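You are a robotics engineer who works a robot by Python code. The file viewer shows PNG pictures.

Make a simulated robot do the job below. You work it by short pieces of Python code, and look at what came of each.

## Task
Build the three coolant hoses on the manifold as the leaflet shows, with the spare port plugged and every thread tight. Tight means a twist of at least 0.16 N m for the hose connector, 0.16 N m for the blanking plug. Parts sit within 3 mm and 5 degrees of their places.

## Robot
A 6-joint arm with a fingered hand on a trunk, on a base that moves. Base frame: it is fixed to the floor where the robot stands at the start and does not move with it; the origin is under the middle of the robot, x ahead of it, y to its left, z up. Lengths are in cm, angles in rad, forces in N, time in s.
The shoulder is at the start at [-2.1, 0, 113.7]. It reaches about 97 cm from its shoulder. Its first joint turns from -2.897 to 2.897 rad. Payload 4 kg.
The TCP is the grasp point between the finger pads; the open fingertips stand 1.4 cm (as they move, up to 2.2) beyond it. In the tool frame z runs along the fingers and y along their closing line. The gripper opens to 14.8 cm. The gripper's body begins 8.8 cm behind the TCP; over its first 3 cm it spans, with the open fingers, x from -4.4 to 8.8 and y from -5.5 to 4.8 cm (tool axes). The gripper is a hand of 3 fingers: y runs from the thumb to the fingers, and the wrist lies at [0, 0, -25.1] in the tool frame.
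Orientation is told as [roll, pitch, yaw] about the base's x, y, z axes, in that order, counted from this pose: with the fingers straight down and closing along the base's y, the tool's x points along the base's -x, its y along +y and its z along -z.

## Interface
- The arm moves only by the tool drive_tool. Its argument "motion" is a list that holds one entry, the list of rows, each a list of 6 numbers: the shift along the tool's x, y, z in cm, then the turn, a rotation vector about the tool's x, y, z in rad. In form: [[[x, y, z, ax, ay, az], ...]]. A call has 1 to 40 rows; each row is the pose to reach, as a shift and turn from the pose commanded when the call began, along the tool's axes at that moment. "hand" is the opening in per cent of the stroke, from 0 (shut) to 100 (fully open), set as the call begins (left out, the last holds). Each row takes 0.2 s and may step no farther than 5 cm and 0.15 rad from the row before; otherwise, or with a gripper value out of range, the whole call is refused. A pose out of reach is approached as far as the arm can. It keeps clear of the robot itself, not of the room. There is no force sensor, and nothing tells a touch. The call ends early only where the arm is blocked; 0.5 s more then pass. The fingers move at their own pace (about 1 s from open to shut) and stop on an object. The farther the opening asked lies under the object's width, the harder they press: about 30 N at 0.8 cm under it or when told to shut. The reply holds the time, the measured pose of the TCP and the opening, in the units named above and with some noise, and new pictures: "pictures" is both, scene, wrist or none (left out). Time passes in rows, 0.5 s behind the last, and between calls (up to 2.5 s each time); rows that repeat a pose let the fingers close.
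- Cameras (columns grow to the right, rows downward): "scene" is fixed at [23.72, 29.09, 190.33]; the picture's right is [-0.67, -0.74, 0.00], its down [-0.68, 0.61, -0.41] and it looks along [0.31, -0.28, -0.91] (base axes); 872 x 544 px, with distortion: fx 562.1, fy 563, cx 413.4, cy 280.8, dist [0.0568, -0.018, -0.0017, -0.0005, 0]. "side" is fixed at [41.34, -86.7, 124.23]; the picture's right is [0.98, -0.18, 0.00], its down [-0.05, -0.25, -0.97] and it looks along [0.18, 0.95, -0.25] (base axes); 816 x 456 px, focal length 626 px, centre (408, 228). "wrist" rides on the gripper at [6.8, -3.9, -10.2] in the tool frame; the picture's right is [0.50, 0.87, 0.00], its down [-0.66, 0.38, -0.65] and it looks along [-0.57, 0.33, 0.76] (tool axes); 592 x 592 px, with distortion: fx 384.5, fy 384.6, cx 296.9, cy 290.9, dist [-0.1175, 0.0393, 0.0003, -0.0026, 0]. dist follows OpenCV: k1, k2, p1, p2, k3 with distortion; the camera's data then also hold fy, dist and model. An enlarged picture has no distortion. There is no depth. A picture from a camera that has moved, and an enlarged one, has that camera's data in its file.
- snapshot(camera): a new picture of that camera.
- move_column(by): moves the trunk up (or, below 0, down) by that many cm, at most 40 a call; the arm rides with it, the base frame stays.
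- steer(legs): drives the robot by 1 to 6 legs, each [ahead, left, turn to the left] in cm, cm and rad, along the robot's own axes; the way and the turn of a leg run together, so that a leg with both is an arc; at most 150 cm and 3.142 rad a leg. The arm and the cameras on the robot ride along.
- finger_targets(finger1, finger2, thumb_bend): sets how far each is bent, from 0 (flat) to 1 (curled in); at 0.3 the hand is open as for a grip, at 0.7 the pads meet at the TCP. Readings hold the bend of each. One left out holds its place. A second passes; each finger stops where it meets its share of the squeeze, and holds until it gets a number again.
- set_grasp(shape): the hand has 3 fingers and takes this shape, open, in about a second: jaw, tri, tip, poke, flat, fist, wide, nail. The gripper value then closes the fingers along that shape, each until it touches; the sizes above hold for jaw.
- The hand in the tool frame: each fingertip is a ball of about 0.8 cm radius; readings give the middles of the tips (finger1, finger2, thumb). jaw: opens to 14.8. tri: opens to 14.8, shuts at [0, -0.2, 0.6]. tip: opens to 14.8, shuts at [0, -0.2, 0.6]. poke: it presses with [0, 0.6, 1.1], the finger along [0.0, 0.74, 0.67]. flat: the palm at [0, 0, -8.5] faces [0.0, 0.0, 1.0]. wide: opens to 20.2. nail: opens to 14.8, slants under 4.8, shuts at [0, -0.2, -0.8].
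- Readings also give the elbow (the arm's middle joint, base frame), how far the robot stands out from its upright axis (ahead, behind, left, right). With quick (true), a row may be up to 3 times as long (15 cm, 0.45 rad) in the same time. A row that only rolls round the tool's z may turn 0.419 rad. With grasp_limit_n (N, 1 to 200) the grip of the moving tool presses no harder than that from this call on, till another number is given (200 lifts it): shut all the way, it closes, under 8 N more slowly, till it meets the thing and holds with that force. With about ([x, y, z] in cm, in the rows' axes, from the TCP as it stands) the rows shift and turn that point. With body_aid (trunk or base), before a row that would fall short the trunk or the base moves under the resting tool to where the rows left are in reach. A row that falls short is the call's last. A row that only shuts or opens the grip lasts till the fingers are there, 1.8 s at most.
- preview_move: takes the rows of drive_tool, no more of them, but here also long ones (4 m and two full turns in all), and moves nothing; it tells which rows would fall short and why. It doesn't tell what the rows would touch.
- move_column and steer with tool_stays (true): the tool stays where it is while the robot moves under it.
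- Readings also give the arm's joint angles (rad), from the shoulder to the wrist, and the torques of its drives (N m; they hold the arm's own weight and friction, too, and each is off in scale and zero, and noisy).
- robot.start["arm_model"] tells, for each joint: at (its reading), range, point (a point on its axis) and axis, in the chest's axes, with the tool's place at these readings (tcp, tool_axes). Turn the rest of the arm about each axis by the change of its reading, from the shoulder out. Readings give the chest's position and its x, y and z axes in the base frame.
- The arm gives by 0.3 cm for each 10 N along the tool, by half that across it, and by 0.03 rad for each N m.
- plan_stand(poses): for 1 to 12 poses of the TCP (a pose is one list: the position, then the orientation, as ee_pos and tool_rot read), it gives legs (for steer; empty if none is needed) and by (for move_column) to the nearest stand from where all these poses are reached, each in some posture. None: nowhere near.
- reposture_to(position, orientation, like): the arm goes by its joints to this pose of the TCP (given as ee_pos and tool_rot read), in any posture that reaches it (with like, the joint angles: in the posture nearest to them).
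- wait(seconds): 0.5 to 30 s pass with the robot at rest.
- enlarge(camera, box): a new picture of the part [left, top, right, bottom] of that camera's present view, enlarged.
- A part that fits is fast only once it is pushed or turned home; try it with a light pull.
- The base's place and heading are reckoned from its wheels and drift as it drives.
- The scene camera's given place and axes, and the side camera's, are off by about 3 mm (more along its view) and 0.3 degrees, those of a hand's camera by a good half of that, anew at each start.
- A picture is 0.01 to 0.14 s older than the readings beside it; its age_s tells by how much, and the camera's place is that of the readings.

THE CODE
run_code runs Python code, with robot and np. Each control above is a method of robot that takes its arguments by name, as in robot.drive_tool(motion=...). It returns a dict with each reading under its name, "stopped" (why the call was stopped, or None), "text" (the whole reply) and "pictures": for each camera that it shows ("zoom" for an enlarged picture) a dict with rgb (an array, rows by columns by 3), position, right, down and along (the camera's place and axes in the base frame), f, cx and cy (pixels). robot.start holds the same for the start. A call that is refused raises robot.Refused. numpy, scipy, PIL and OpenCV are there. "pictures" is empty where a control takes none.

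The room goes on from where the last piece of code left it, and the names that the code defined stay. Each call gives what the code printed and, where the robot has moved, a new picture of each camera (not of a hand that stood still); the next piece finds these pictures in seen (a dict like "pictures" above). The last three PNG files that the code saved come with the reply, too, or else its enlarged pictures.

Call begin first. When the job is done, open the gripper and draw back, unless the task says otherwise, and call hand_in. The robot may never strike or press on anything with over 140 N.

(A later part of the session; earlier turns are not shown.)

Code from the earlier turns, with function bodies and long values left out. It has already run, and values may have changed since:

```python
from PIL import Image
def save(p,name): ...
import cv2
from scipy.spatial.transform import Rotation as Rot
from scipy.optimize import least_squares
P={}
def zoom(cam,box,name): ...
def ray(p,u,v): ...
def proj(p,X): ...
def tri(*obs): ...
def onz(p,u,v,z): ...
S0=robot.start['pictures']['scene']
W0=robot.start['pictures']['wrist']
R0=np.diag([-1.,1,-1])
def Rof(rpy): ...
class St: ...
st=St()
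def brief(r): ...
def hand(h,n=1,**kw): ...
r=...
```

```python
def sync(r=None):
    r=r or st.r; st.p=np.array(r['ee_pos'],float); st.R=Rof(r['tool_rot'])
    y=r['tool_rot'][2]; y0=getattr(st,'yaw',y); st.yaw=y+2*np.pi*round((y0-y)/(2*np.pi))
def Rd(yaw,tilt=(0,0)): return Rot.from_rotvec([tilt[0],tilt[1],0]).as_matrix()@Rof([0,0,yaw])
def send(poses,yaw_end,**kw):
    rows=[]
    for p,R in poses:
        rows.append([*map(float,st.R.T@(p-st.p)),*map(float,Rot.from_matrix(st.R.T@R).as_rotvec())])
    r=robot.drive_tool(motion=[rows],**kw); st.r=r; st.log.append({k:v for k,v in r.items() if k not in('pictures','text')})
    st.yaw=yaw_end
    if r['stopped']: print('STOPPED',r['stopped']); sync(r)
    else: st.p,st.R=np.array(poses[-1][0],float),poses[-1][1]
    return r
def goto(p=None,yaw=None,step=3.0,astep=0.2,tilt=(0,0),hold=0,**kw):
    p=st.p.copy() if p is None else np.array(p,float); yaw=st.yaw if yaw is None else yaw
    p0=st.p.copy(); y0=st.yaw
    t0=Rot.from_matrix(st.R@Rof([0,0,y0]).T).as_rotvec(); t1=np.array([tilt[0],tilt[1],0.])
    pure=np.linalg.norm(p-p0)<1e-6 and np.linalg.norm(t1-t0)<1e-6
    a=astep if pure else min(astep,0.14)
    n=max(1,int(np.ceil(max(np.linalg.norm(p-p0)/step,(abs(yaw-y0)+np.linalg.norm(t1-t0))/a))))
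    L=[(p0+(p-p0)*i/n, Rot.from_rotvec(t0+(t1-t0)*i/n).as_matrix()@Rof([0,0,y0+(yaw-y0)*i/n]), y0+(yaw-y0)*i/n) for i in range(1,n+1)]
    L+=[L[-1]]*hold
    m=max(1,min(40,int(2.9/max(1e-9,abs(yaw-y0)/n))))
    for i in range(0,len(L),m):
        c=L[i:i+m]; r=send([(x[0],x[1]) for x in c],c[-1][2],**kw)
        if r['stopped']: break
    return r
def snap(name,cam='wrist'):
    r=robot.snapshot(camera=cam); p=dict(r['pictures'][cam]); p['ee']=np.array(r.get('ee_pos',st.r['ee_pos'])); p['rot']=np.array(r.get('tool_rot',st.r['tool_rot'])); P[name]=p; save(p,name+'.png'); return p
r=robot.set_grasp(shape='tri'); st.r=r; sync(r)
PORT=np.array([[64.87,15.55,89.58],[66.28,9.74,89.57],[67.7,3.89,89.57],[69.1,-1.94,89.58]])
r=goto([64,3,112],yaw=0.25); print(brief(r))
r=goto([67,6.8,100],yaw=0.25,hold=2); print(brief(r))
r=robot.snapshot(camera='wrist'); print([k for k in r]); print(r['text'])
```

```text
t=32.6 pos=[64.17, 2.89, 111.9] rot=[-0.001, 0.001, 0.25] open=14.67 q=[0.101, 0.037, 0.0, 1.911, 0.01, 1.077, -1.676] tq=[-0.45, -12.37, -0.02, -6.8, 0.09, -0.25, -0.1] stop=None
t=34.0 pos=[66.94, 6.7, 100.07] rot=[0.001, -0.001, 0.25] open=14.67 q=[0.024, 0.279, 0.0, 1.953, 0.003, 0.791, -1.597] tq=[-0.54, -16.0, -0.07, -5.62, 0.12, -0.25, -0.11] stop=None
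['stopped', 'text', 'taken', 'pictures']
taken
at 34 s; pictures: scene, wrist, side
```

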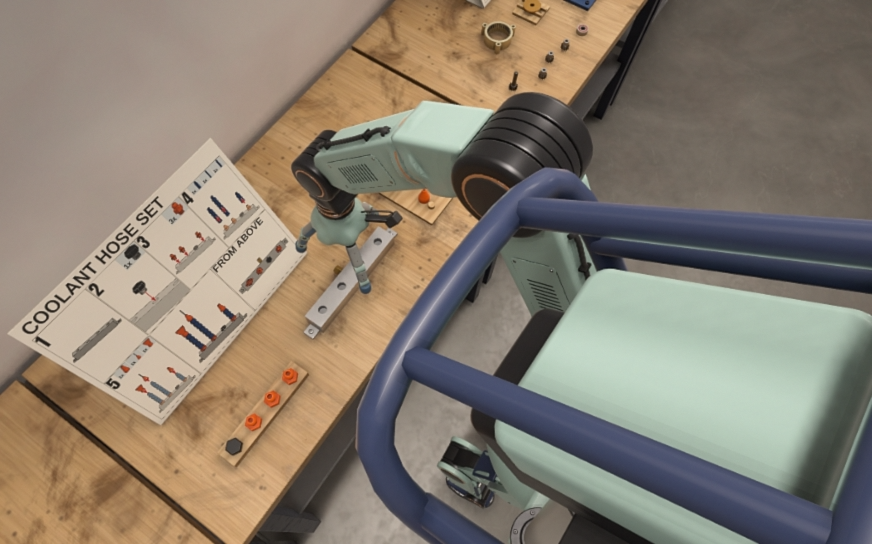

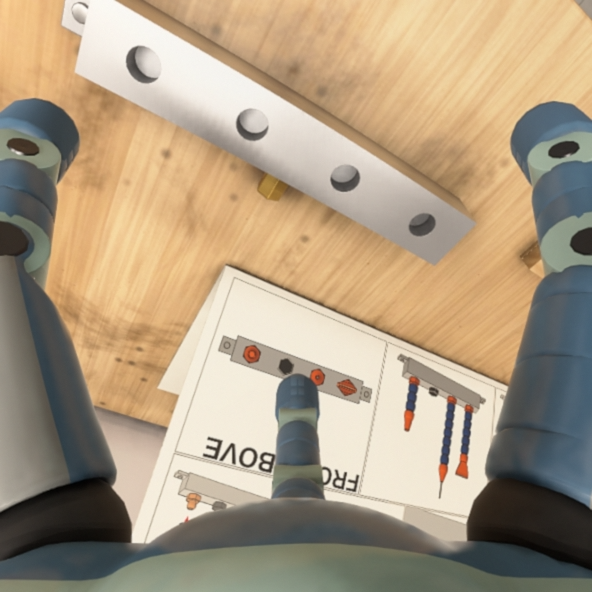

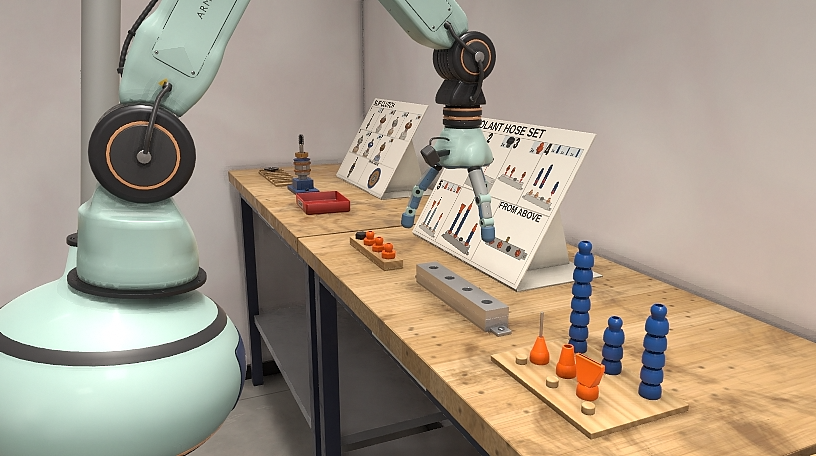

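```python
def look(name,cam='wrist'):
    r=robot.wait(seconds=0.5); st.r=r
    return snap(name,cam)
names=[]
for i,(y,z) in enumerate([(1.25,97),(0.25,95),(-0.75,97),(-1.75,95),(-2.75,97),(-3.75,95)]):
    goto([67,6.8,z],yaw=st.yaw); r=goto(yaw=y,astep=0.35,hold=1); look(f'c{i}'); names.append(f'c{i}'); print(brief(st.r))
def mosaic(ims,name,cols=3):
    ims=[np.asarray(i) for i in ims]
    while len(ims)%cols: ims.append(np.zeros_like(ims[0]))
    Image.fromarray(np.vstack([np.hstack(ims[i:i+cols]) for i in range(0,len(ims),cols)]).astype('uint8')).save(name)
def circ(c,rad,n=48):
    a=np.linspace(0,2*np.pi,n,endpoint=False); return np.array(c)+rad*np.stack([np.cos(a),np.sin(a),0*a],1)
def draw(p,ptsl,col=(0,255,0),im=None):
    im=p['rgb'].astype('uint8').copy() if im is None else im
    for pts in ptsl:
        uv=proj(p,pts)
        if np.all(np.abs(uv)<5000): cv2.polylines(im,[np.round(uv*16).astype(np.int32)],True,col,1,cv2.LINE_AA,4)
    return im
mosaic([draw(P[n],[circ(c,0.78) for c in PORT]) for n in names],'m.png')
```

```text
t=36.2 pos=[66.92, 6.6, 96.99] rot=[0.002, 0.001, 1.252] open=14.67 q=[0.026, 0.33, 0.0, 1.976, 0.007, 0.716, -2.602] tq=[-0.94, -16.48, -0.12, -5.46, 0.03, -0.19, -0.02] stop=None
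t=38.3 pos=[66.94, 6.83, 95.11] rot=[0.002, -0.001, 0.249] open=14.67 q=[0.024, 0.368, 0.0, 1.988, 0.007, 0.663, -1.599] tq=[-0.92, -16.36, -0.12, -5.18, 0.07, -0.15, -0.11] stop=None
t=40.5 pos=[67.0, 6.83, 97.07] rot=[0.001, -0.004, -0.746] open=14.67 q=[0.023, 0.328, 0.0, 1.979, 0.0, 0.712, -0.595] tq=[-1.01, -16.21, -0.18, -5.38, 0.05, -0.19, -0.11] stop=None
t=42.8 pos=[66.87, 6.61, 95.01] rot=[-0.003, -0.006, -1.751] open=14.67 q=[0.023, 0.368, 0.0, 1.986, -0.002, 0.668, 0.41] tq=[-1.11, -16.74, -0.23, -5.41, 0.09, -0.17, -0.11] stop=None
t=45.0 pos=[66.95, 6.63, 97.04] rot=[0.007, 0.0, -2.75] open=14.67 q=[0.021, 0.33, 0.0, 1.977, -0.005, 0.717, 1.412] tq=[-0.96, -16.22, -0.13, -5.63, 0.09, -0.19, -0.11] stop=None
t=47.1 pos=[67.03, 6.68, 95.06] rot=[0.001, 0.001, 2.535] open=14.67 q=[0.024, 0.37, 0.0, 1.986, 0.002, 0.663, 2.402] tq=[-1.12, -16.74, 0.04, -5.31, 0.08, -0.23, -0.12] stop=None
at 47 s; pictures: scene, wrist, side, c4.png, c5.png, m.png
```

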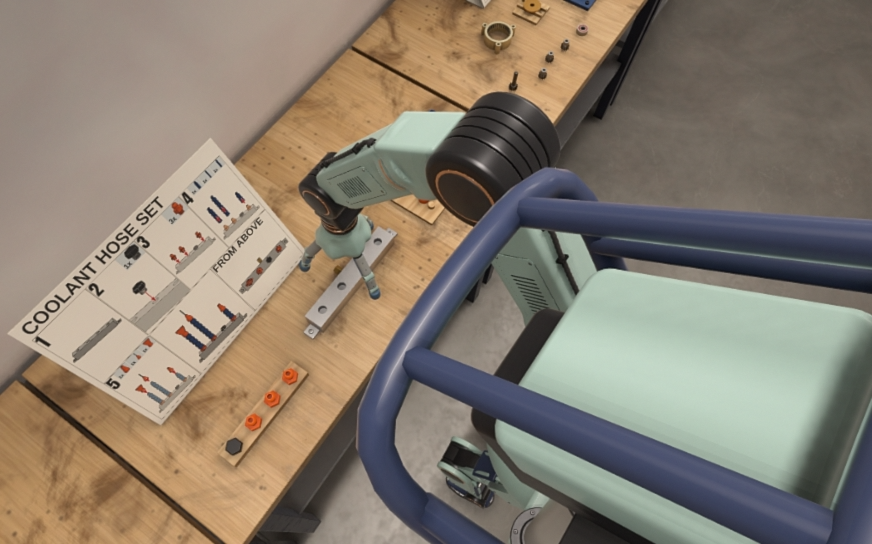

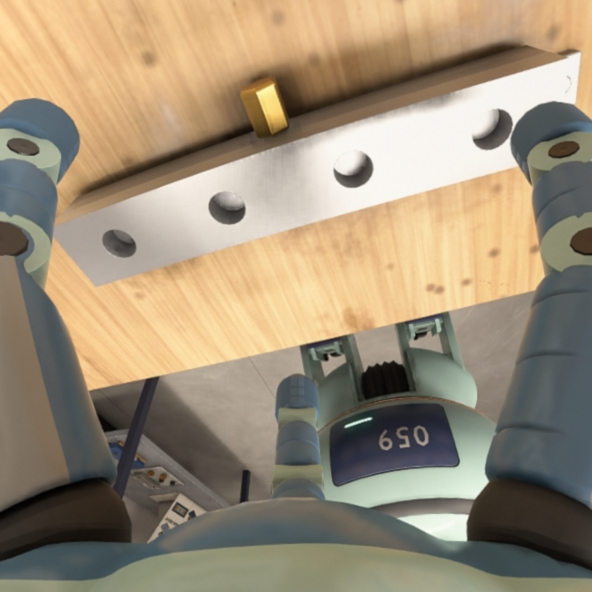

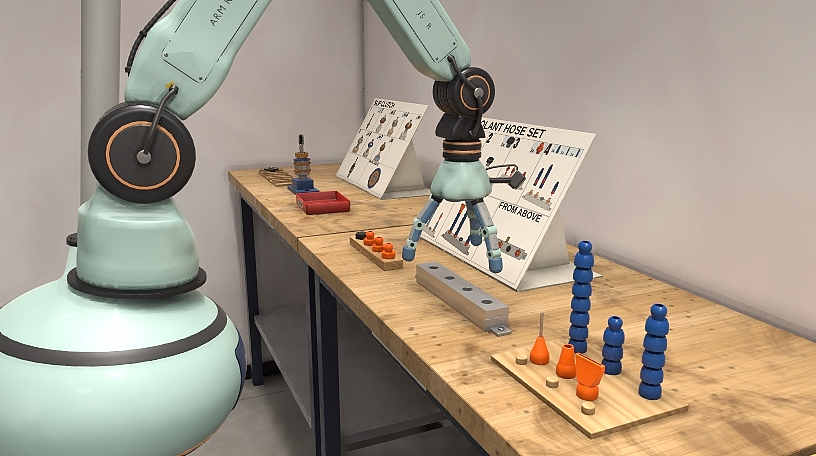

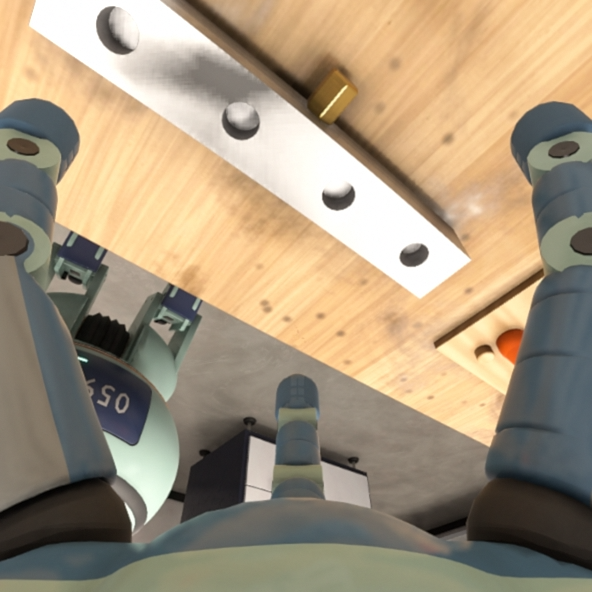

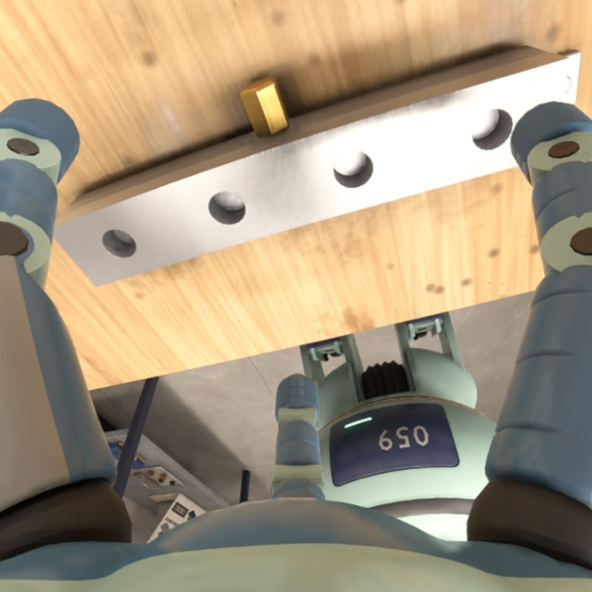

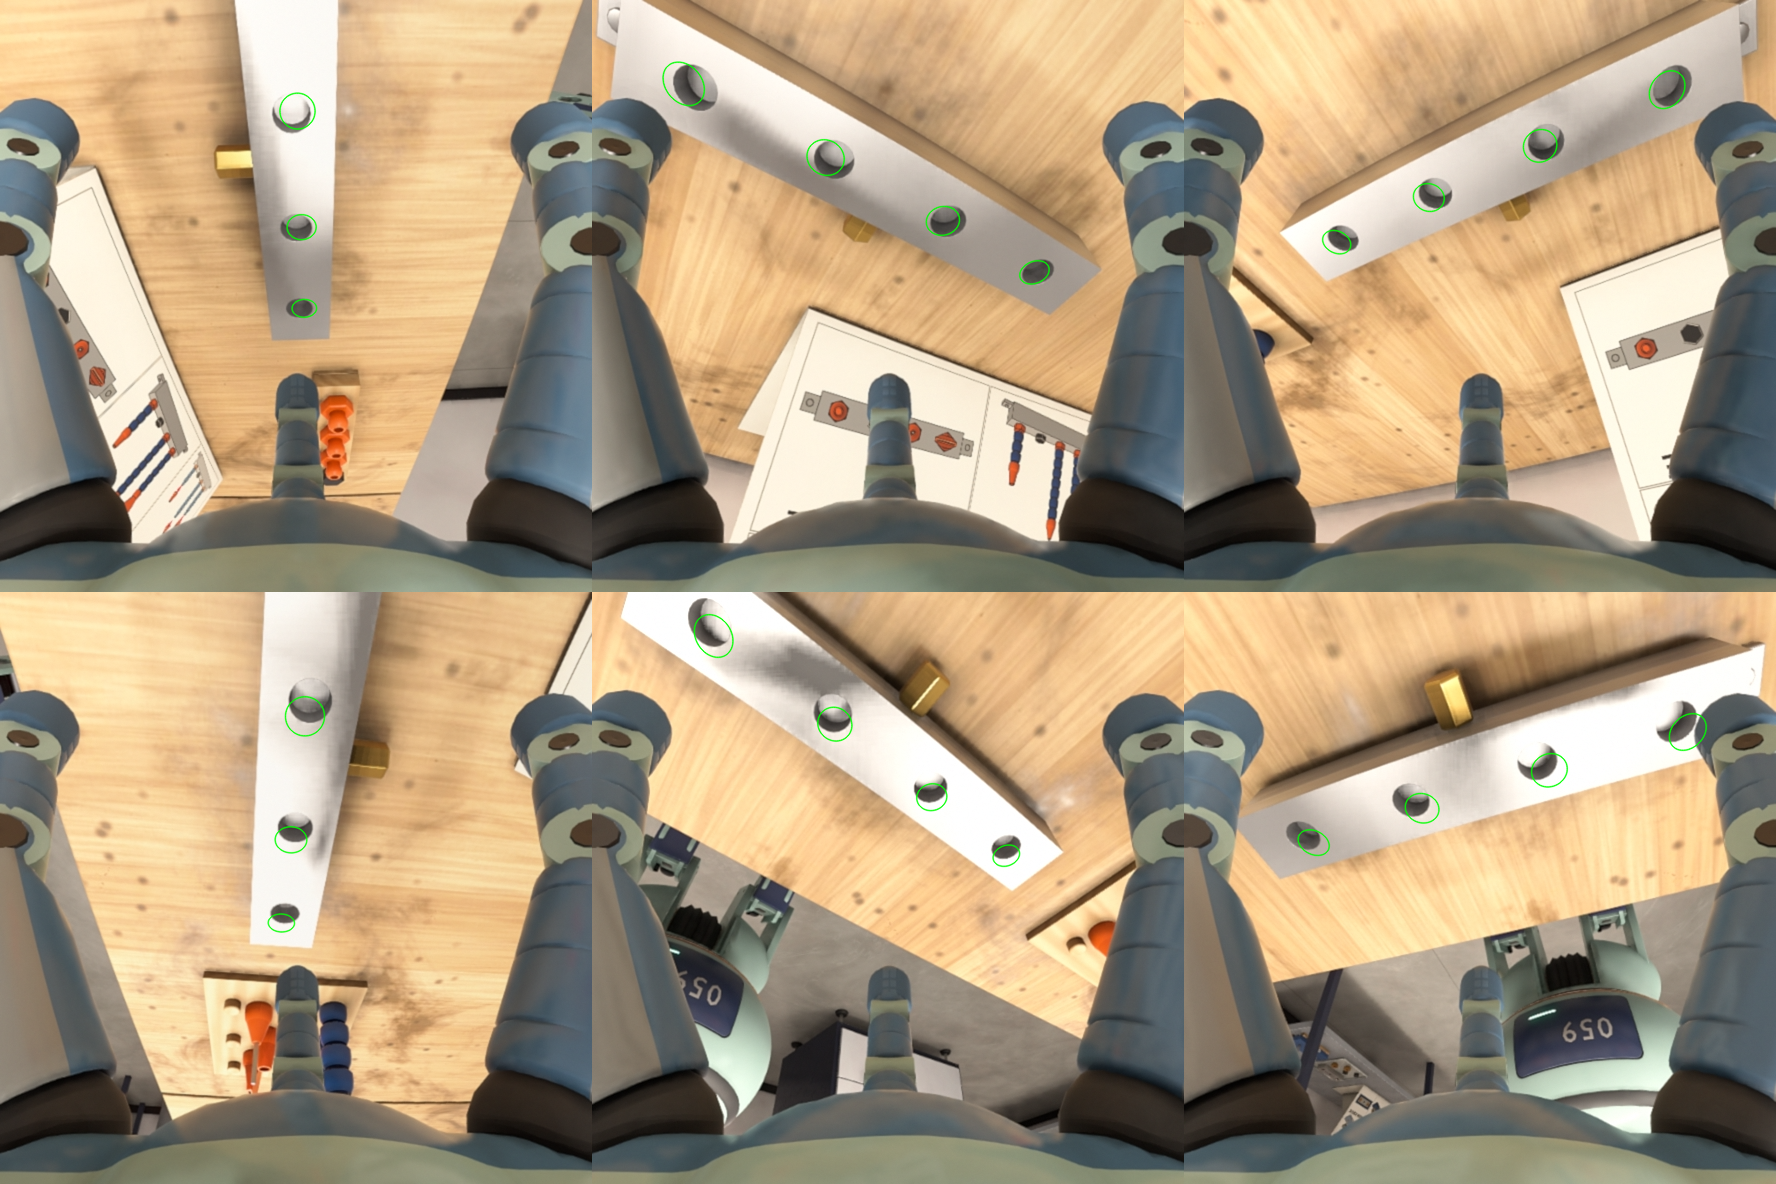

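```python
from scipy.ndimage import map_coordinates, gaussian_filter
def fithole(p,c0,rad=0.8,span=0.9):
    g=gaussian_filter(p['rgb'].astype(float).mean(2),0.6)
    def score(c,rad=rad,d=0.05):
        a=proj(p,circ(c,rad+d,72)); b=proj(p,circ(c,rad-d,72))
        df=map_coordinates(g,a[:,::-1].T,order=1,mode='nearest')-map_coordinates(g,b[:,::-1].T,order=1,mode='nearest')
        return np.mean(np.sign(df)*np.abs(df)**0.7)
    best=max(((score(c0+np.array([dx,dy,0]),d=0.08),dx,dy) for dx in np.arange(-span,span+.01,0.06) for dy in np.arange(-span,span+.01,0.06)))
    from scipy.optimize import minimize
    x0=np.array([best[1],best[2],rad])
    res=minimize(lambda x:-score(c0+np.array([x[0],x[1],0]),x[2]),x0,method='Nelder-Mead',options=dict(initial_simplex=np.vstack([x0,x0+0.03*np.eye(3)]),xatol=1e-3))
    return c0+np.array([res.x[0],res.x[1],0]),res.x[2],-res.fun
obs=[];ims=[]
for n in names:
    p=P[n]; cs=[]
    for k,c in enumerate(PORT):
        uv=proj(p,c)
        if not(25<uv[0]<567 and 25<uv[1]<567): continue
        cc,rad,s=fithole(p,c); cs.append(circ(cc,rad)); obs.append((n,k,proj(p,cc))); print(n,k,(cc-c).round(2),round(rad,3),round(s,1))
    ims.append(draw(p,cs)[:340])
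mosaic(ims,'m.png')
def toolpose(p):
    # tool pose implied by the picture's camera data
    C=np.stack([p['right'],p['down'],p['along']],1); R=C@CAMR.T; return np.array(p['position'])-R@CAMP,R
_p=P['c1'];Rs=[];Ps=[]
for n in names:
    p=P[n]; R=Rof(p['rot']); Rs.append(R.T@np.stack([p['right'],p['down'],p['along']],1)); Ps.append(R.T@(p['position']-p['ee']))
print(np.round(Ps,2)); CAMR=Rot.from_matrix(np.array(Rs)).mean().as_matrix(); CAMP=np.mean(Ps,0); print(CAMR.round(4),CAMP)
def corr(p,x):
    t,R=toolpose(p); q=dict(p); q['position']=t+R@(CAMP+x[:3]); C=R@Rot.from_rotvec(x[3:6]).as_matrix()@CAMR
    q['right'],q['down'],q['along']=C.T; return q
def ports(m): return np.array([[m[0]-np.sin(m[3])*s,m[1]+np.cos(m[3])*s,m[2]] for s in (9,3,-3,-9)])
def res(x):
    pp=ports(x[6:10]); o=[(proj(corr(P[n],x),pp[k])-uv)/1.0 for n,k,uv in obs]
    return np.concatenate(o+[x[:3]/0.2,x[3:6]/0.004])
sol=least_squares(res,np.r_[np.zeros(6),67,6.8,89.57,0.237],loss='soft_l1'); print(sol.x.round(4)); print(res(sol.x)[:-6].reshape(-1,2).round(1).tolist())
print(np.sqrt(np.diag(np.linalg.inv(sol.jac.T@sol.jac))).round(4))
```

```text
c0 0 [0.3  0.06 0.  ] 0.83 12.1
c0 1 [0.28 0.09 0.  ] 0.841 15.4
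c0 2 [0.25 0.15 0.  ] 0.861 17.4
c1 0 [-0.16  0.11  0.  ] 0.826 14.2
c1 1 [-0.16  0.19  0.  ] 0.836 16.0
c1 2 [-0.19  0.32  0.  ] 0.843 17.9
c1 3 [-0.18  0.41  0.  ] 0.84 22.0
c2 0 [-0.12  0.23  0.  ] 0.838 18.3
c2 1 [-0.13  0.3   0.  ] 0.84 18.4
c2 2 [-0.15  0.4   0.  ] 0.836 20.1
c2 3 [-0.16  0.48  0.  ] 0.831 21.8
c3 1 [-0.02  0.66  0.  ] 0.854 18.3
c3 2 [-0.04  0.75  0.  ] 0.834 20.8
c3 3 [-0.05  0.84  0.  ] 0.821 21.2
c4 0 [0.28 0.39 0.  ] 0.858 20.4
c4 1 [0.25 0.4  0.  ] 0.835 15.1
c4 2 [0.25 0.49 0.  ] 0.836 19.8
c4 3 [0.27 0.57 0.  ] 0.832 22.7
c5 0 [0.46 0.38 0.  ] 0.833 15.5
c5 1 [0.47 0.43 0.  ] 0.848 20.2
c5 2 [0.45 0.53 0.  ] 0.846 19.5
c5 3 [0.46 0.6  0.  ] 0.839 20.3
[[  6.54  -4.01 -10.37]
 [  6.64  -3.83 -10.13]
 [  6.67  -3.9  -10.16]
 [  6.97  -3.83 -10.28]
 [  6.84  -3.92 -10.34]
 [  6.74  -4.18 -10.22]]
[[ 4.998e-01 -6.553e-01 -5.663e-01]
 [ 8.661e-01  3.779e-01  3.271e-01]
 [-3.000e-04 -6.540e-01  7.565e-01]] [  6.7330312   -3.94552006 -10.25036361]
[-2.29100e-01  1.45700e-01 -3.54000e-02  3.00000e-03  7.50000e-03
 -3.00000e-04  6.71204e+01  7.19750e+00  8.92110e+01  2.39000e-01]
[[1.1, -0.2], [0.9, -0.1], [0.8, 0.9], [-3.3, 0.1], [-3.5, -0.0], [-3.5, 0.1], [-2.5, 0.3], [0.0, -0.1], [0.8, -0.2], [1.2, -0.3], [1.3, -0.2], [-0.1, 2.0], [0.2, 0.8], [0.3, 0.8], [-0.6, -2.0], [-1.6, -3.0], [-2.0, -2.4], [-2.0, -1.9], [2.9, -0.2], [2.5, 0.2], [1.8, 0.5], [0.0, 0.9]]
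[0.0916 0.0799 0.2046 0.0042 0.005  0.004  0.0151 0.0175 0.214  0.0048]
at 47 s; pictures: m.png
```

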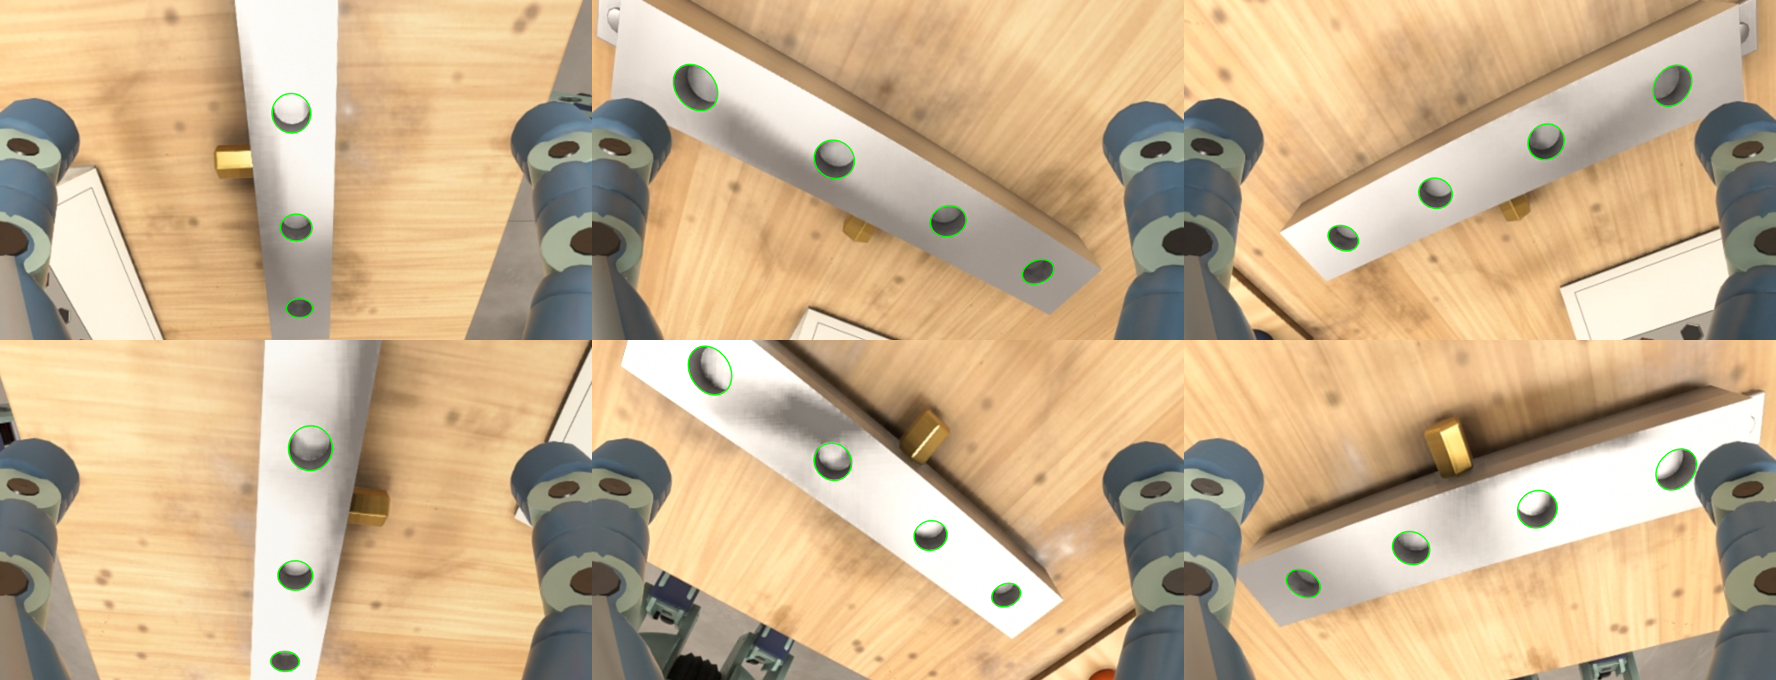

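```python
for i in range(8):
    r=robot.wait(seconds=0.5); st.r=r; p=snap('t')
    cc,rad,s=fithole(p,PORT[2]+[0.45,0.5,0],span=0.3)
    print(r['time_s'],r['ee_pos'],r['tool_rot'],r['chest position'],r['robot x, y, heading'],p['position'],proj(p,cc).round(1),cc.round(2),r['joint torques'])
```

```text
47.6 [67.03, 6.68, 95.06] [0.001, 0.001, 2.537] [20.05, -4.32, 114.0] [24.78, -2.95, 0.251] [ 74.95   6.3  105.28] [352.7 169.1] [68.16  4.43 89.57] [-1.03, -16.74, -0.21, -5.31, 0.05, -0.2, -0.09]
48.1 [67.03, 6.68, 95.06] [0.001, 0.001, 2.537] [20.05, -4.32, 114.0] [24.78, -2.95, 0.251] [ 74.95   6.3  105.28] [352.7 169.1] [68.16  4.43 89.57] [-1.04, -16.64, -0.17, -5.36, 0.06, -0.2, -0.06]
48.6 [67.03, 6.68, 95.06] [0.001, 0.001, 2.537] [20.05, -4.32, 114.0] [24.78, -2.95, 0.251] [ 74.95   6.3  105.28] [352.8 169.3] [68.15  4.42 89.57] [-1.02, -16.7, -0.05, -5.31, 0.05, -0.21, -0.04]
49.2 [67.03, 6.68, 95.06] [0.001, 0.001, 2.537] [20.05, -4.32, 114.0] [24.78, -2.95, 0.251] [ 74.95   6.3  105.28] [352.7 169.1] [68.16  4.43 89.57] [-1.08, -16.56, -0.12, -5.38, 0.08, -0.24, -0.07]
49.7 [67.03, 6.68, 95.06] [0.001, 0.001, 2.537] [20.05, -4.32, 114.0] [24.78, -2.95, 0.251] [ 74.95   6.3  105.28] [352.8 169.1] [68.16  4.43 89.57] [-0.99, -16.77, -0.28, -5.26, 0.05, -0.24, -0.04]
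50.2 [67.03, 6.68, 95.06] [0.001, 0.001, 2.537] [20.05, -4.32, 114.0] [24.78, -2.95, 0.251] [ 74.95   6.3  105.28] [352.8 169.2] [68.15  4.43 89.57] [-0.99, -16.72, -0.11, -5.32, 0.07, -0.21, -0.08]
50.7 [67.03, 6.68, 95.06] [0.001, 0.001, 2.537] [20.05, -4.32, 114.0] [24.78, -2.95, 0.251] [ 74.95   6.3  105.28] [352.8 169.1] [68.16  4.43 89.57] [-0.96, -16.61, -0.11, -5.36, 0.12, -0.23, -0.07]
51.2 [67.03, 6.68, 95.06] [0.001, 0.001, 2.537] [20.05, -4.32, 114.0] [24.78, -2.95, 0.251] [ 74.95   6.3  105.28] [352.7 169.1] [68.16  4.43 89.57] [-0.92, -16.66, -0.08, -5.32, 0.07, -0.2, -0.03]
at 51 s; pictures: scene, wrist, side, t.png
```

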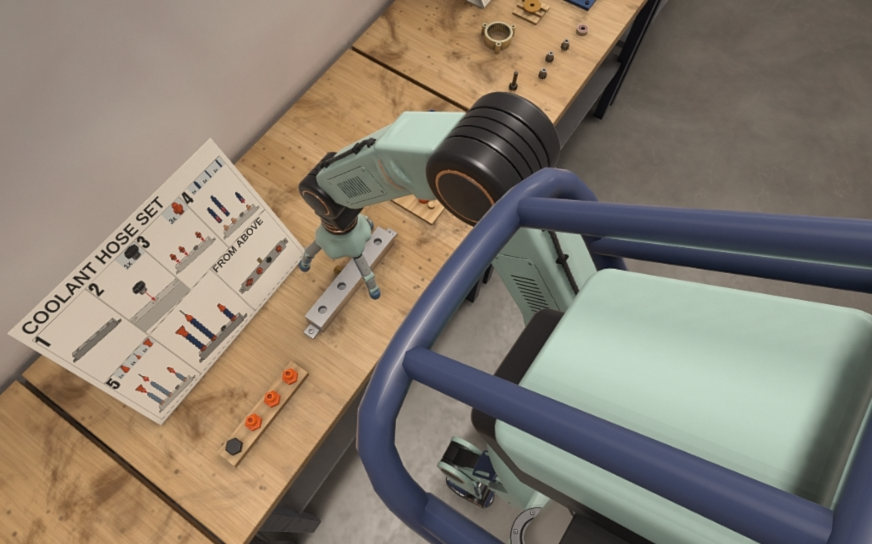

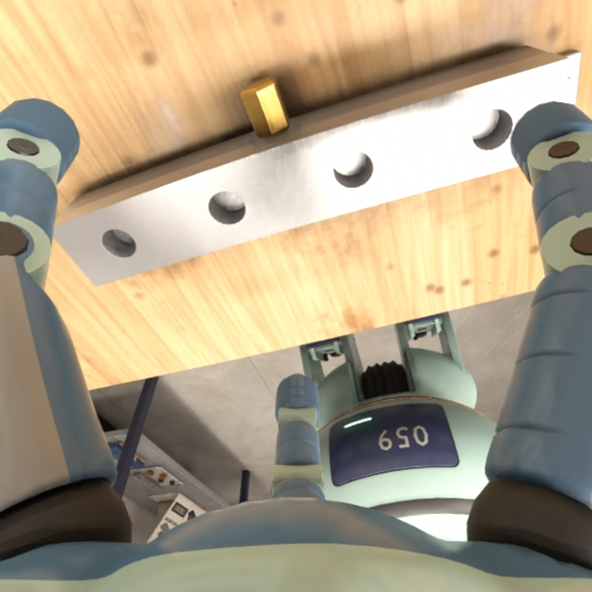

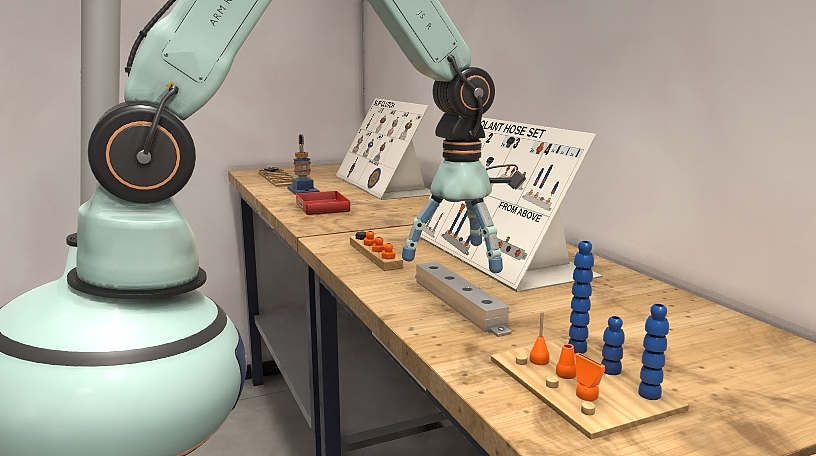

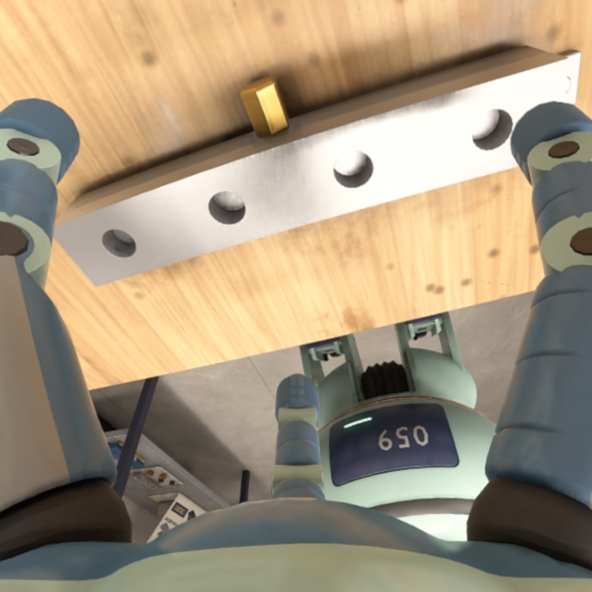

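```python
for n,(y,z) in zip(names,[(1.25,97),(0.25,95),(-0.75,97),(-1.75,95),(-2.75,97),(-3.75,95)]):
    P[n]['cp']=np.array([67,6.8,z]); P[n]['cR']=Rof([0,0,y])
W0=robot.start['pictures']['wrist']
CAMP=np.array([6.8,-3.9,-10.2])
def camat(p,x,t,R):
    q=dict(p); q['position']=t+R@(CAMP+x[:3]); C=R@Rot.from_rotvec(x[3:6]).as_matrix()@CAMR
    q['right'],q['down'],q['along']=C.T; return q
for mode in ('cmd','ee','cam'):
    def pose(p):
        return (p['cp'],p['cR']) if mode=='cmd' else (p['ee'],Rof(p['rot'])) if mode=='ee' else toolpose(p)
    def res(x):
        pp=ports(x[6:10]); o=[(proj(camat(P[n],x,*pose(P[n])),pp[k])-uv)/1.0 for n,k,uv in obs]
        return np.concatenate(o+[x[:3]/0.2,x[3:6]/0.004])
    sol=least_squares(res,np.r_[np.zeros(6),67,6.8,89.57,0.237]); print(mode,sol.x.round(4),np.std(res(sol.x)[:-6])); print(res(sol.x)[:-6].reshape(-1,2).round(1).tolist())
```

```text
cmd [-1.76900e-01 -1.89000e-02 -0.00000e+00 -7.40000e-03 -2.10000e-03
  3.00000e-04  6.70368e+01  7.20170e+00  8.93244e+01  2.34300e-01] 1.0247500785289707
[[0.3, -0.1], [0.4, 0.3], [0.7, 0.5], [-0.4, 1.1], [0.4, 1.2], [0.7, 1.1], [1.0, 0.5], [0.5, -1.0], [0.6, -0.9], [0.4, -0.7], [0.1, -0.3], [-0.8, 1.1], [-1.3, 0.5], [-1.5, 0.5], [-0.3, 1.3], [-0.2, 0.9], [-0.3, 1.6], [-0.5, 1.8], [-0.5, -2.2], [-0.2, -2.2], [0.3, -2.3], [0.2, -2.4]]
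ee [-1.20200e-01  7.61000e-02 -6.64000e-02  1.50000e-03 -5.00000e-03
 -1.00000e-04  6.69955e+01  7.09580e+00  8.94074e+01  2.38500e-01] 1.266045486605129
[[0.2, 1.9], [0.1, 2.6], [0.1, 3.4], [-1.2, -0.5], [-1.2, -0.7], [-1.2, -0.8], [-0.4, -0.9], [-0.7, -0.8], [-1.1, -1.0], [-1.0, -1.3], [-0.7, -1.6], [3.4, 0.3], [2.6, 0.1], [2.2, -0.0], [-1.4, 0.7], [-1.0, -0.0], [-0.6, 0.6], [-0.3, 0.8], [1.3, -1.2], [0.6, -0.6], [0.4, -0.3], [0.2, -0.0]]
cam [-2.43900e-01  1.52600e-01 -8.47000e-02  4.10000e-03  8.00000e-03
 -6.00000e-04  6.71048e+01  7.20970e+00  8.92697e+01  2.39800e-01] 1.4968448270297836
[[1.6, 0.3], [1.4, 0.4], [1.3, 1.4], [-2.5, 0.4], [-2.8, 0.1], [-2.8, 0.1], [-1.9, 0.3], [0.7, -0.5], [1.3, -0.5], [1.6, -0.4], [1.6, -0.2], [-0.1, 1.6], [0.2, 0.7], [0.4, 0.9], [-0.9, -1.8], [-1.8, -2.8], [-2.1, -2.2], [-1.9, -1.7], [3.0, 0.3], [2.5, 0.7], [1.8, 1.0], [0.1, 1.4]]
at 51 s; pictures: none, as the robot has not moved
```

```python
import datetime
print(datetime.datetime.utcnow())
def snap(name,cam='wrist',sv=False):
    r=robot.snapshot(camera=cam); p=dict(r['pictures'][cam]); p['ee']=np.array(st.r['ee_pos']); p['rot']=np.array(st.r['tool_rot']); p['cp']=st.p.copy(); p['cR']=st.R.copy(); P[name]=p
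    if sv: save(p,name+'.png')
    return p
X=np.r_[-0.177,-0.019,0,-0.0074,-0.0021,0.0003]; M=np.array([67.04,7.2,89.32,0.235])
def cam(p): 
    if isinstance(p,str): p=P[p]
    return camat(p,X,p['cp'],p['cR'])
for i,(y,pos) in enumerate([(-3.4,[65,7,104]),(-2.2,[67,3,104]),(-1.2,[67.7,4.2,92.5]),(-0.3,[69,8,106]),(0.9,[66,12,104]),(0.0,[66.3,10,92.5]),(-3.1,[67.7,4.2,92.5]),(-0.3,[67.7,4.2,93])]):
    goto(pos); goto(yaw=y,astep=0.35,hold=2); n=f'c{6+i}'; snap(n); names.append(n)
    p=cam(n)
    for k,c in enumerate(ports(M)):
        uv=proj(p,c)
        if not(90<uv[0]<500 and 30<uv[1]<350): continue
        cc,rad,s=fithole(p,c,0.825,span=0.36); obs.append((n,k,proj(p,cc))); print(n,k,(cc-c).round(2),round(rad,3),round(s,1))
def res(x):
    pp=ports(x[6:10]); o=[(proj(camat(P[n],x,P[n]['cp'],P[n]['cR']),pp[k])-uv)/1.0 for n,k,uv in obs]
    return np.concatenate(o+[x[:3]/0.2,x[3:6]/0.004])
sol=least_squares(res,np.r_[np.zeros(6),67,6.8,89.57,0.237]); print(sol.x.round(4),np.std(res(sol.x)[:-6])); print(res(sol.x)[:-6].reshape(-1,2).round(1).tolist())
print(np.sqrt(np.diag(np.linalg.inv(sol.jac.T@sol.jac))).round(4))
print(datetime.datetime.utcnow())
```

```text
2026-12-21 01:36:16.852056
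c6 0 [-0.03 -0.02  0.  ] 0.862 16.5
c6 1 [-0.02 -0.01  0.  ] 0.862 16.7
c6 2 [-0.   -0.02  0.  ] 0.863 14.2
c6 3 [ 0.01 -0.04  0.  ] 0.85 15.3
c7 2 [0.01 0.   0.  ] 0.857 17.5
c7 3 [ 0.03 -0.01  0.  ] 0.843 14.6
c8 1 [-0.03 -0.13  0.  ] 0.863 23.3
c8 2 [-0.04 -0.14  0.  ] 0.851 20.8
c8 3 [-0.05 -0.16  0.  ] 0.846 24.6
c9 0 [-0.04 -0.    0.  ] 0.859 17.5
c9 1 [-0.06 -0.01  0.  ] 0.864 15.7
c9 2 [-0.08  0.01  0.  ] 0.856 17.3
c9 3 [-0.09  0.03  0.  ] 0.846 16.8
c10 0 [ 0.04 -0.05  0.  ] 0.856 15.4
c10 1 [ 0.05 -0.06  0.  ] 0.867 15.2
c11 0 [-0.04 -0.01  0.  ] 0.847 14.7
c11 1 [-0.02 -0.    0.  ] 0.845 17.5
c11 2 [-0.01  0.02  0.  ] 0.847 16.1
c12 1 [ 0.05 -0.11  0.  ] 0.855 21.6
c12 2 [ 0.06 -0.09  0.  ] 0.856 18.6
c12 3 [ 0.08 -0.12  0.  ] 0.854 24.0
c13 1 [-0.04  0.02  0.  ] 0.856 17.3
c13 2 [-0.01 -0.02  0.  ] 0.854 16.9
c13 3 [-0.   -0.03  0.  ] 0.85 20.3
[-1.48200e-01 -2.45000e-02  0.00000e+00 -7.90000e-03 -3.70000e-03
  1.50000e-03  6.70342e+01  7.17380e+00  8.93313e+01  2.33800e-01] 1.098497282830739
[[0.7, -0.6], [0.8, -0.3], [1.0, -0.1], [-0.5, 0.6], [0.2, 0.8], [0.4, 0.7], [0.5, 0.1], [0.0, -1.1], [0.1, -0.9], [0.1, -0.7], [-0.1, -0.4], [-1.0, 1.8], [-1.3, 0.9], [-1.5, 0.5], [0.3, 2.1], [0.3, 1.4], [0.1, 1.9], [-0.2, 1.9], [0.3, -2.2], [0.5, -2.2], [1.1, -2.3], [1.0, -2.4], [0.2, -0.6], [0.4, -0.3], [0.3, -0.1], [-0.2, -0.1], [-0.2, 0.3], [-0.5, 0.1], [3.1, -1.3], [2.7, -0.9], [2.6, -0.9], [-0.3, 0.2], [-0.4, 0.6], [-0.6, 0.7], [-0.8, 0.9], [0.8, 0.0], [1.0, 0.3], [-0.8, 0.5], [-0.6, 0.2], [-1.0, -0.3], [-2.4, 0.4], [-2.2, 0.7], [-2.9, 0.5], [-1.3, 0.5], [-0.1, 0.1], [0.2, -0.0]]
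[0.0317 0.0361 0.2    0.0015 0.0015 0.0029 0.0077 0.0074 0.2013 0.0029]
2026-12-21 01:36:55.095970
at 72 s; pictures: scene, wrist, side
```

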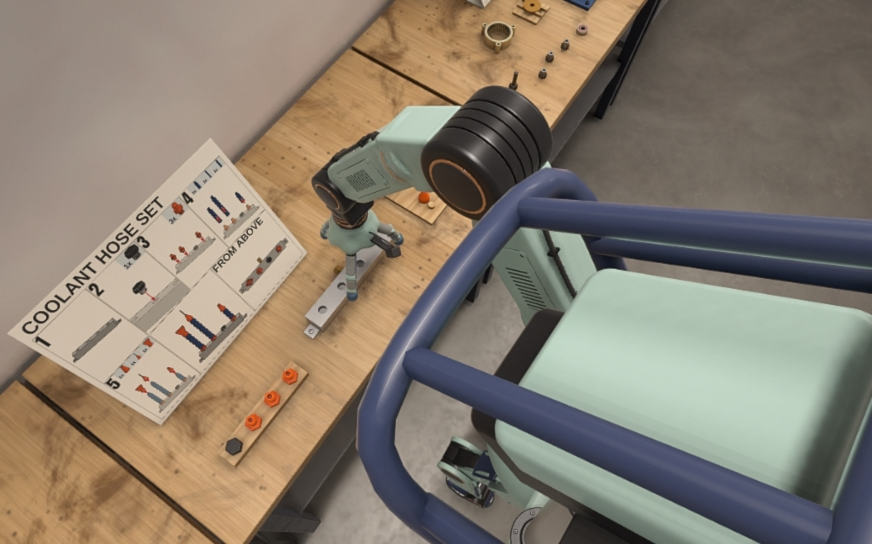

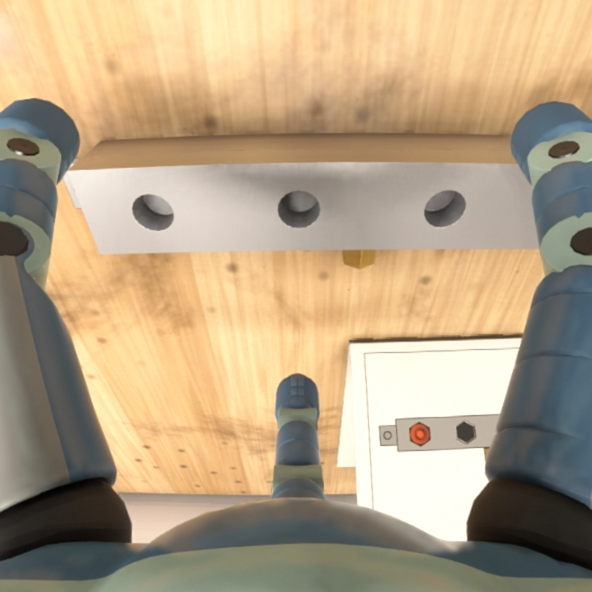

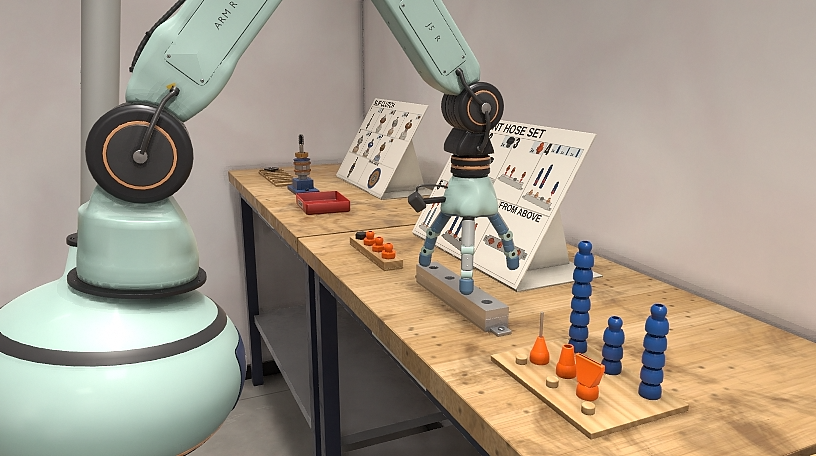

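```python
X=sol.x[:6].copy(); M=sol.x[6:10].copy(); PT=ports(M); print(PT.round(2))
def f2t(p):
    d=np.array(p,float)-[66.99,6.81,89.575]; return Rot.from_rotvec([0,0,M[3]-0.237]).as_matrix()@d+M[:3]
def wz(name,Xw,half=3.0,sv=True):
    # enlarged wrist picture about a world point
    c=camat(W0,X,st.p,st.R); uv=proj(c,Xw); d=np.linalg.norm(np.array(Xw)-c['position']); h=max(50,half*384/d)
    box=[max(0,uv[0]-h),max(0,uv[1]-h),min(592,uv[0]+h),min(592,uv[1]+h)]
    r=robot.enlarge(camera='wrist',box=[int(round(b)) for b in box]); p=dict(r['pictures']['zoom']); p['cp']=st.p.copy(); p['cR']=st.R.copy(); P[name]=p
    if sv: save(p,name+'.png')
    return p
PLUG=f2t([55.19,42.44,89.2]); CON=[f2t(c) for c in [[56.43,37.65,90.74],[57.62,32.81,90.74],[58.79,27.94,90.72]]]
print(PLUG,CON)
goto([67.7,4.2,99]); goto([PLUG[0],PLUG[1],99]); r=goto([PLUG[0],PLUG[1],93],hold=2); print(brief(r))
p=wz('p0',PLUG); print({a:b for a,b in p.items() if a!='rgb'}); snap('p0w')
goto(yaw=-1.3,astep=0.35,hold=2); wz('p1',PLUG); snap('p1w')
goto(yaw=-2.9,astep=0.35,hold=2); wz('p2',PLUG); snap('p2w')
print(brief(st.r))
```

```text
[[64.95 15.93 89.33]
 [66.34 10.09 89.33]
 [67.73  4.26 89.33]
 [69.12 -1.58 89.33]]
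[55.3467194  42.84083768 88.95630561] [array([56.57159757, 38.0469485 , 90.49630561]), array([57.7463182 , 33.20321736, 90.49630561]), array([58.90094426, 28.32954947, 90.47630561])]
t=76.7 pos=[55.35, 42.48, 93.03] rot=[-0.003, -0.003, -0.301] open=14.67 q=[-0.717, 0.658, 0.0, 1.56, -0.11, 0.838, -0.229] tq=[-2.71, -21.61, -0.12, -5.76, 0.04, -0.22, -0.04] stop=None
{'position': array([ 47.78,  40.86, 103.19]), 'right': array([-0.2179,  0.976 , -0.004 ]), 'down': array([0.7377, 0.1673, 0.6541]), 'along': array([ 0.6391,  0.1395, -0.7564]), 'f': 1559.5, 'cx': 294.5, 'cy': 656.3, 'age_s': 0.118, 'cp': array([55.3467194 , 42.84083768, 93.        ]), 'cR': array([[-0.95533649,  0.29552021,  0.        ],
       [ 0.29552021,  0.95533649,  0.        ],
       [ 0.        ,  0.        , -1.        ]])}
t=79.3 pos=[55.34, 42.72, 92.96] rot=[0.002, -0.004, -2.902] open=14.67 q=[-0.717, 0.661, 0.0, 1.552, -0.106, 0.845, 2.367] tq=[-2.79, -20.96, -0.1, -5.93, 0.0, -0.22, -0.09] stop=None
at 79 s; pictures: scene, wrist, side, p0.png, p1.png, p2.png
```

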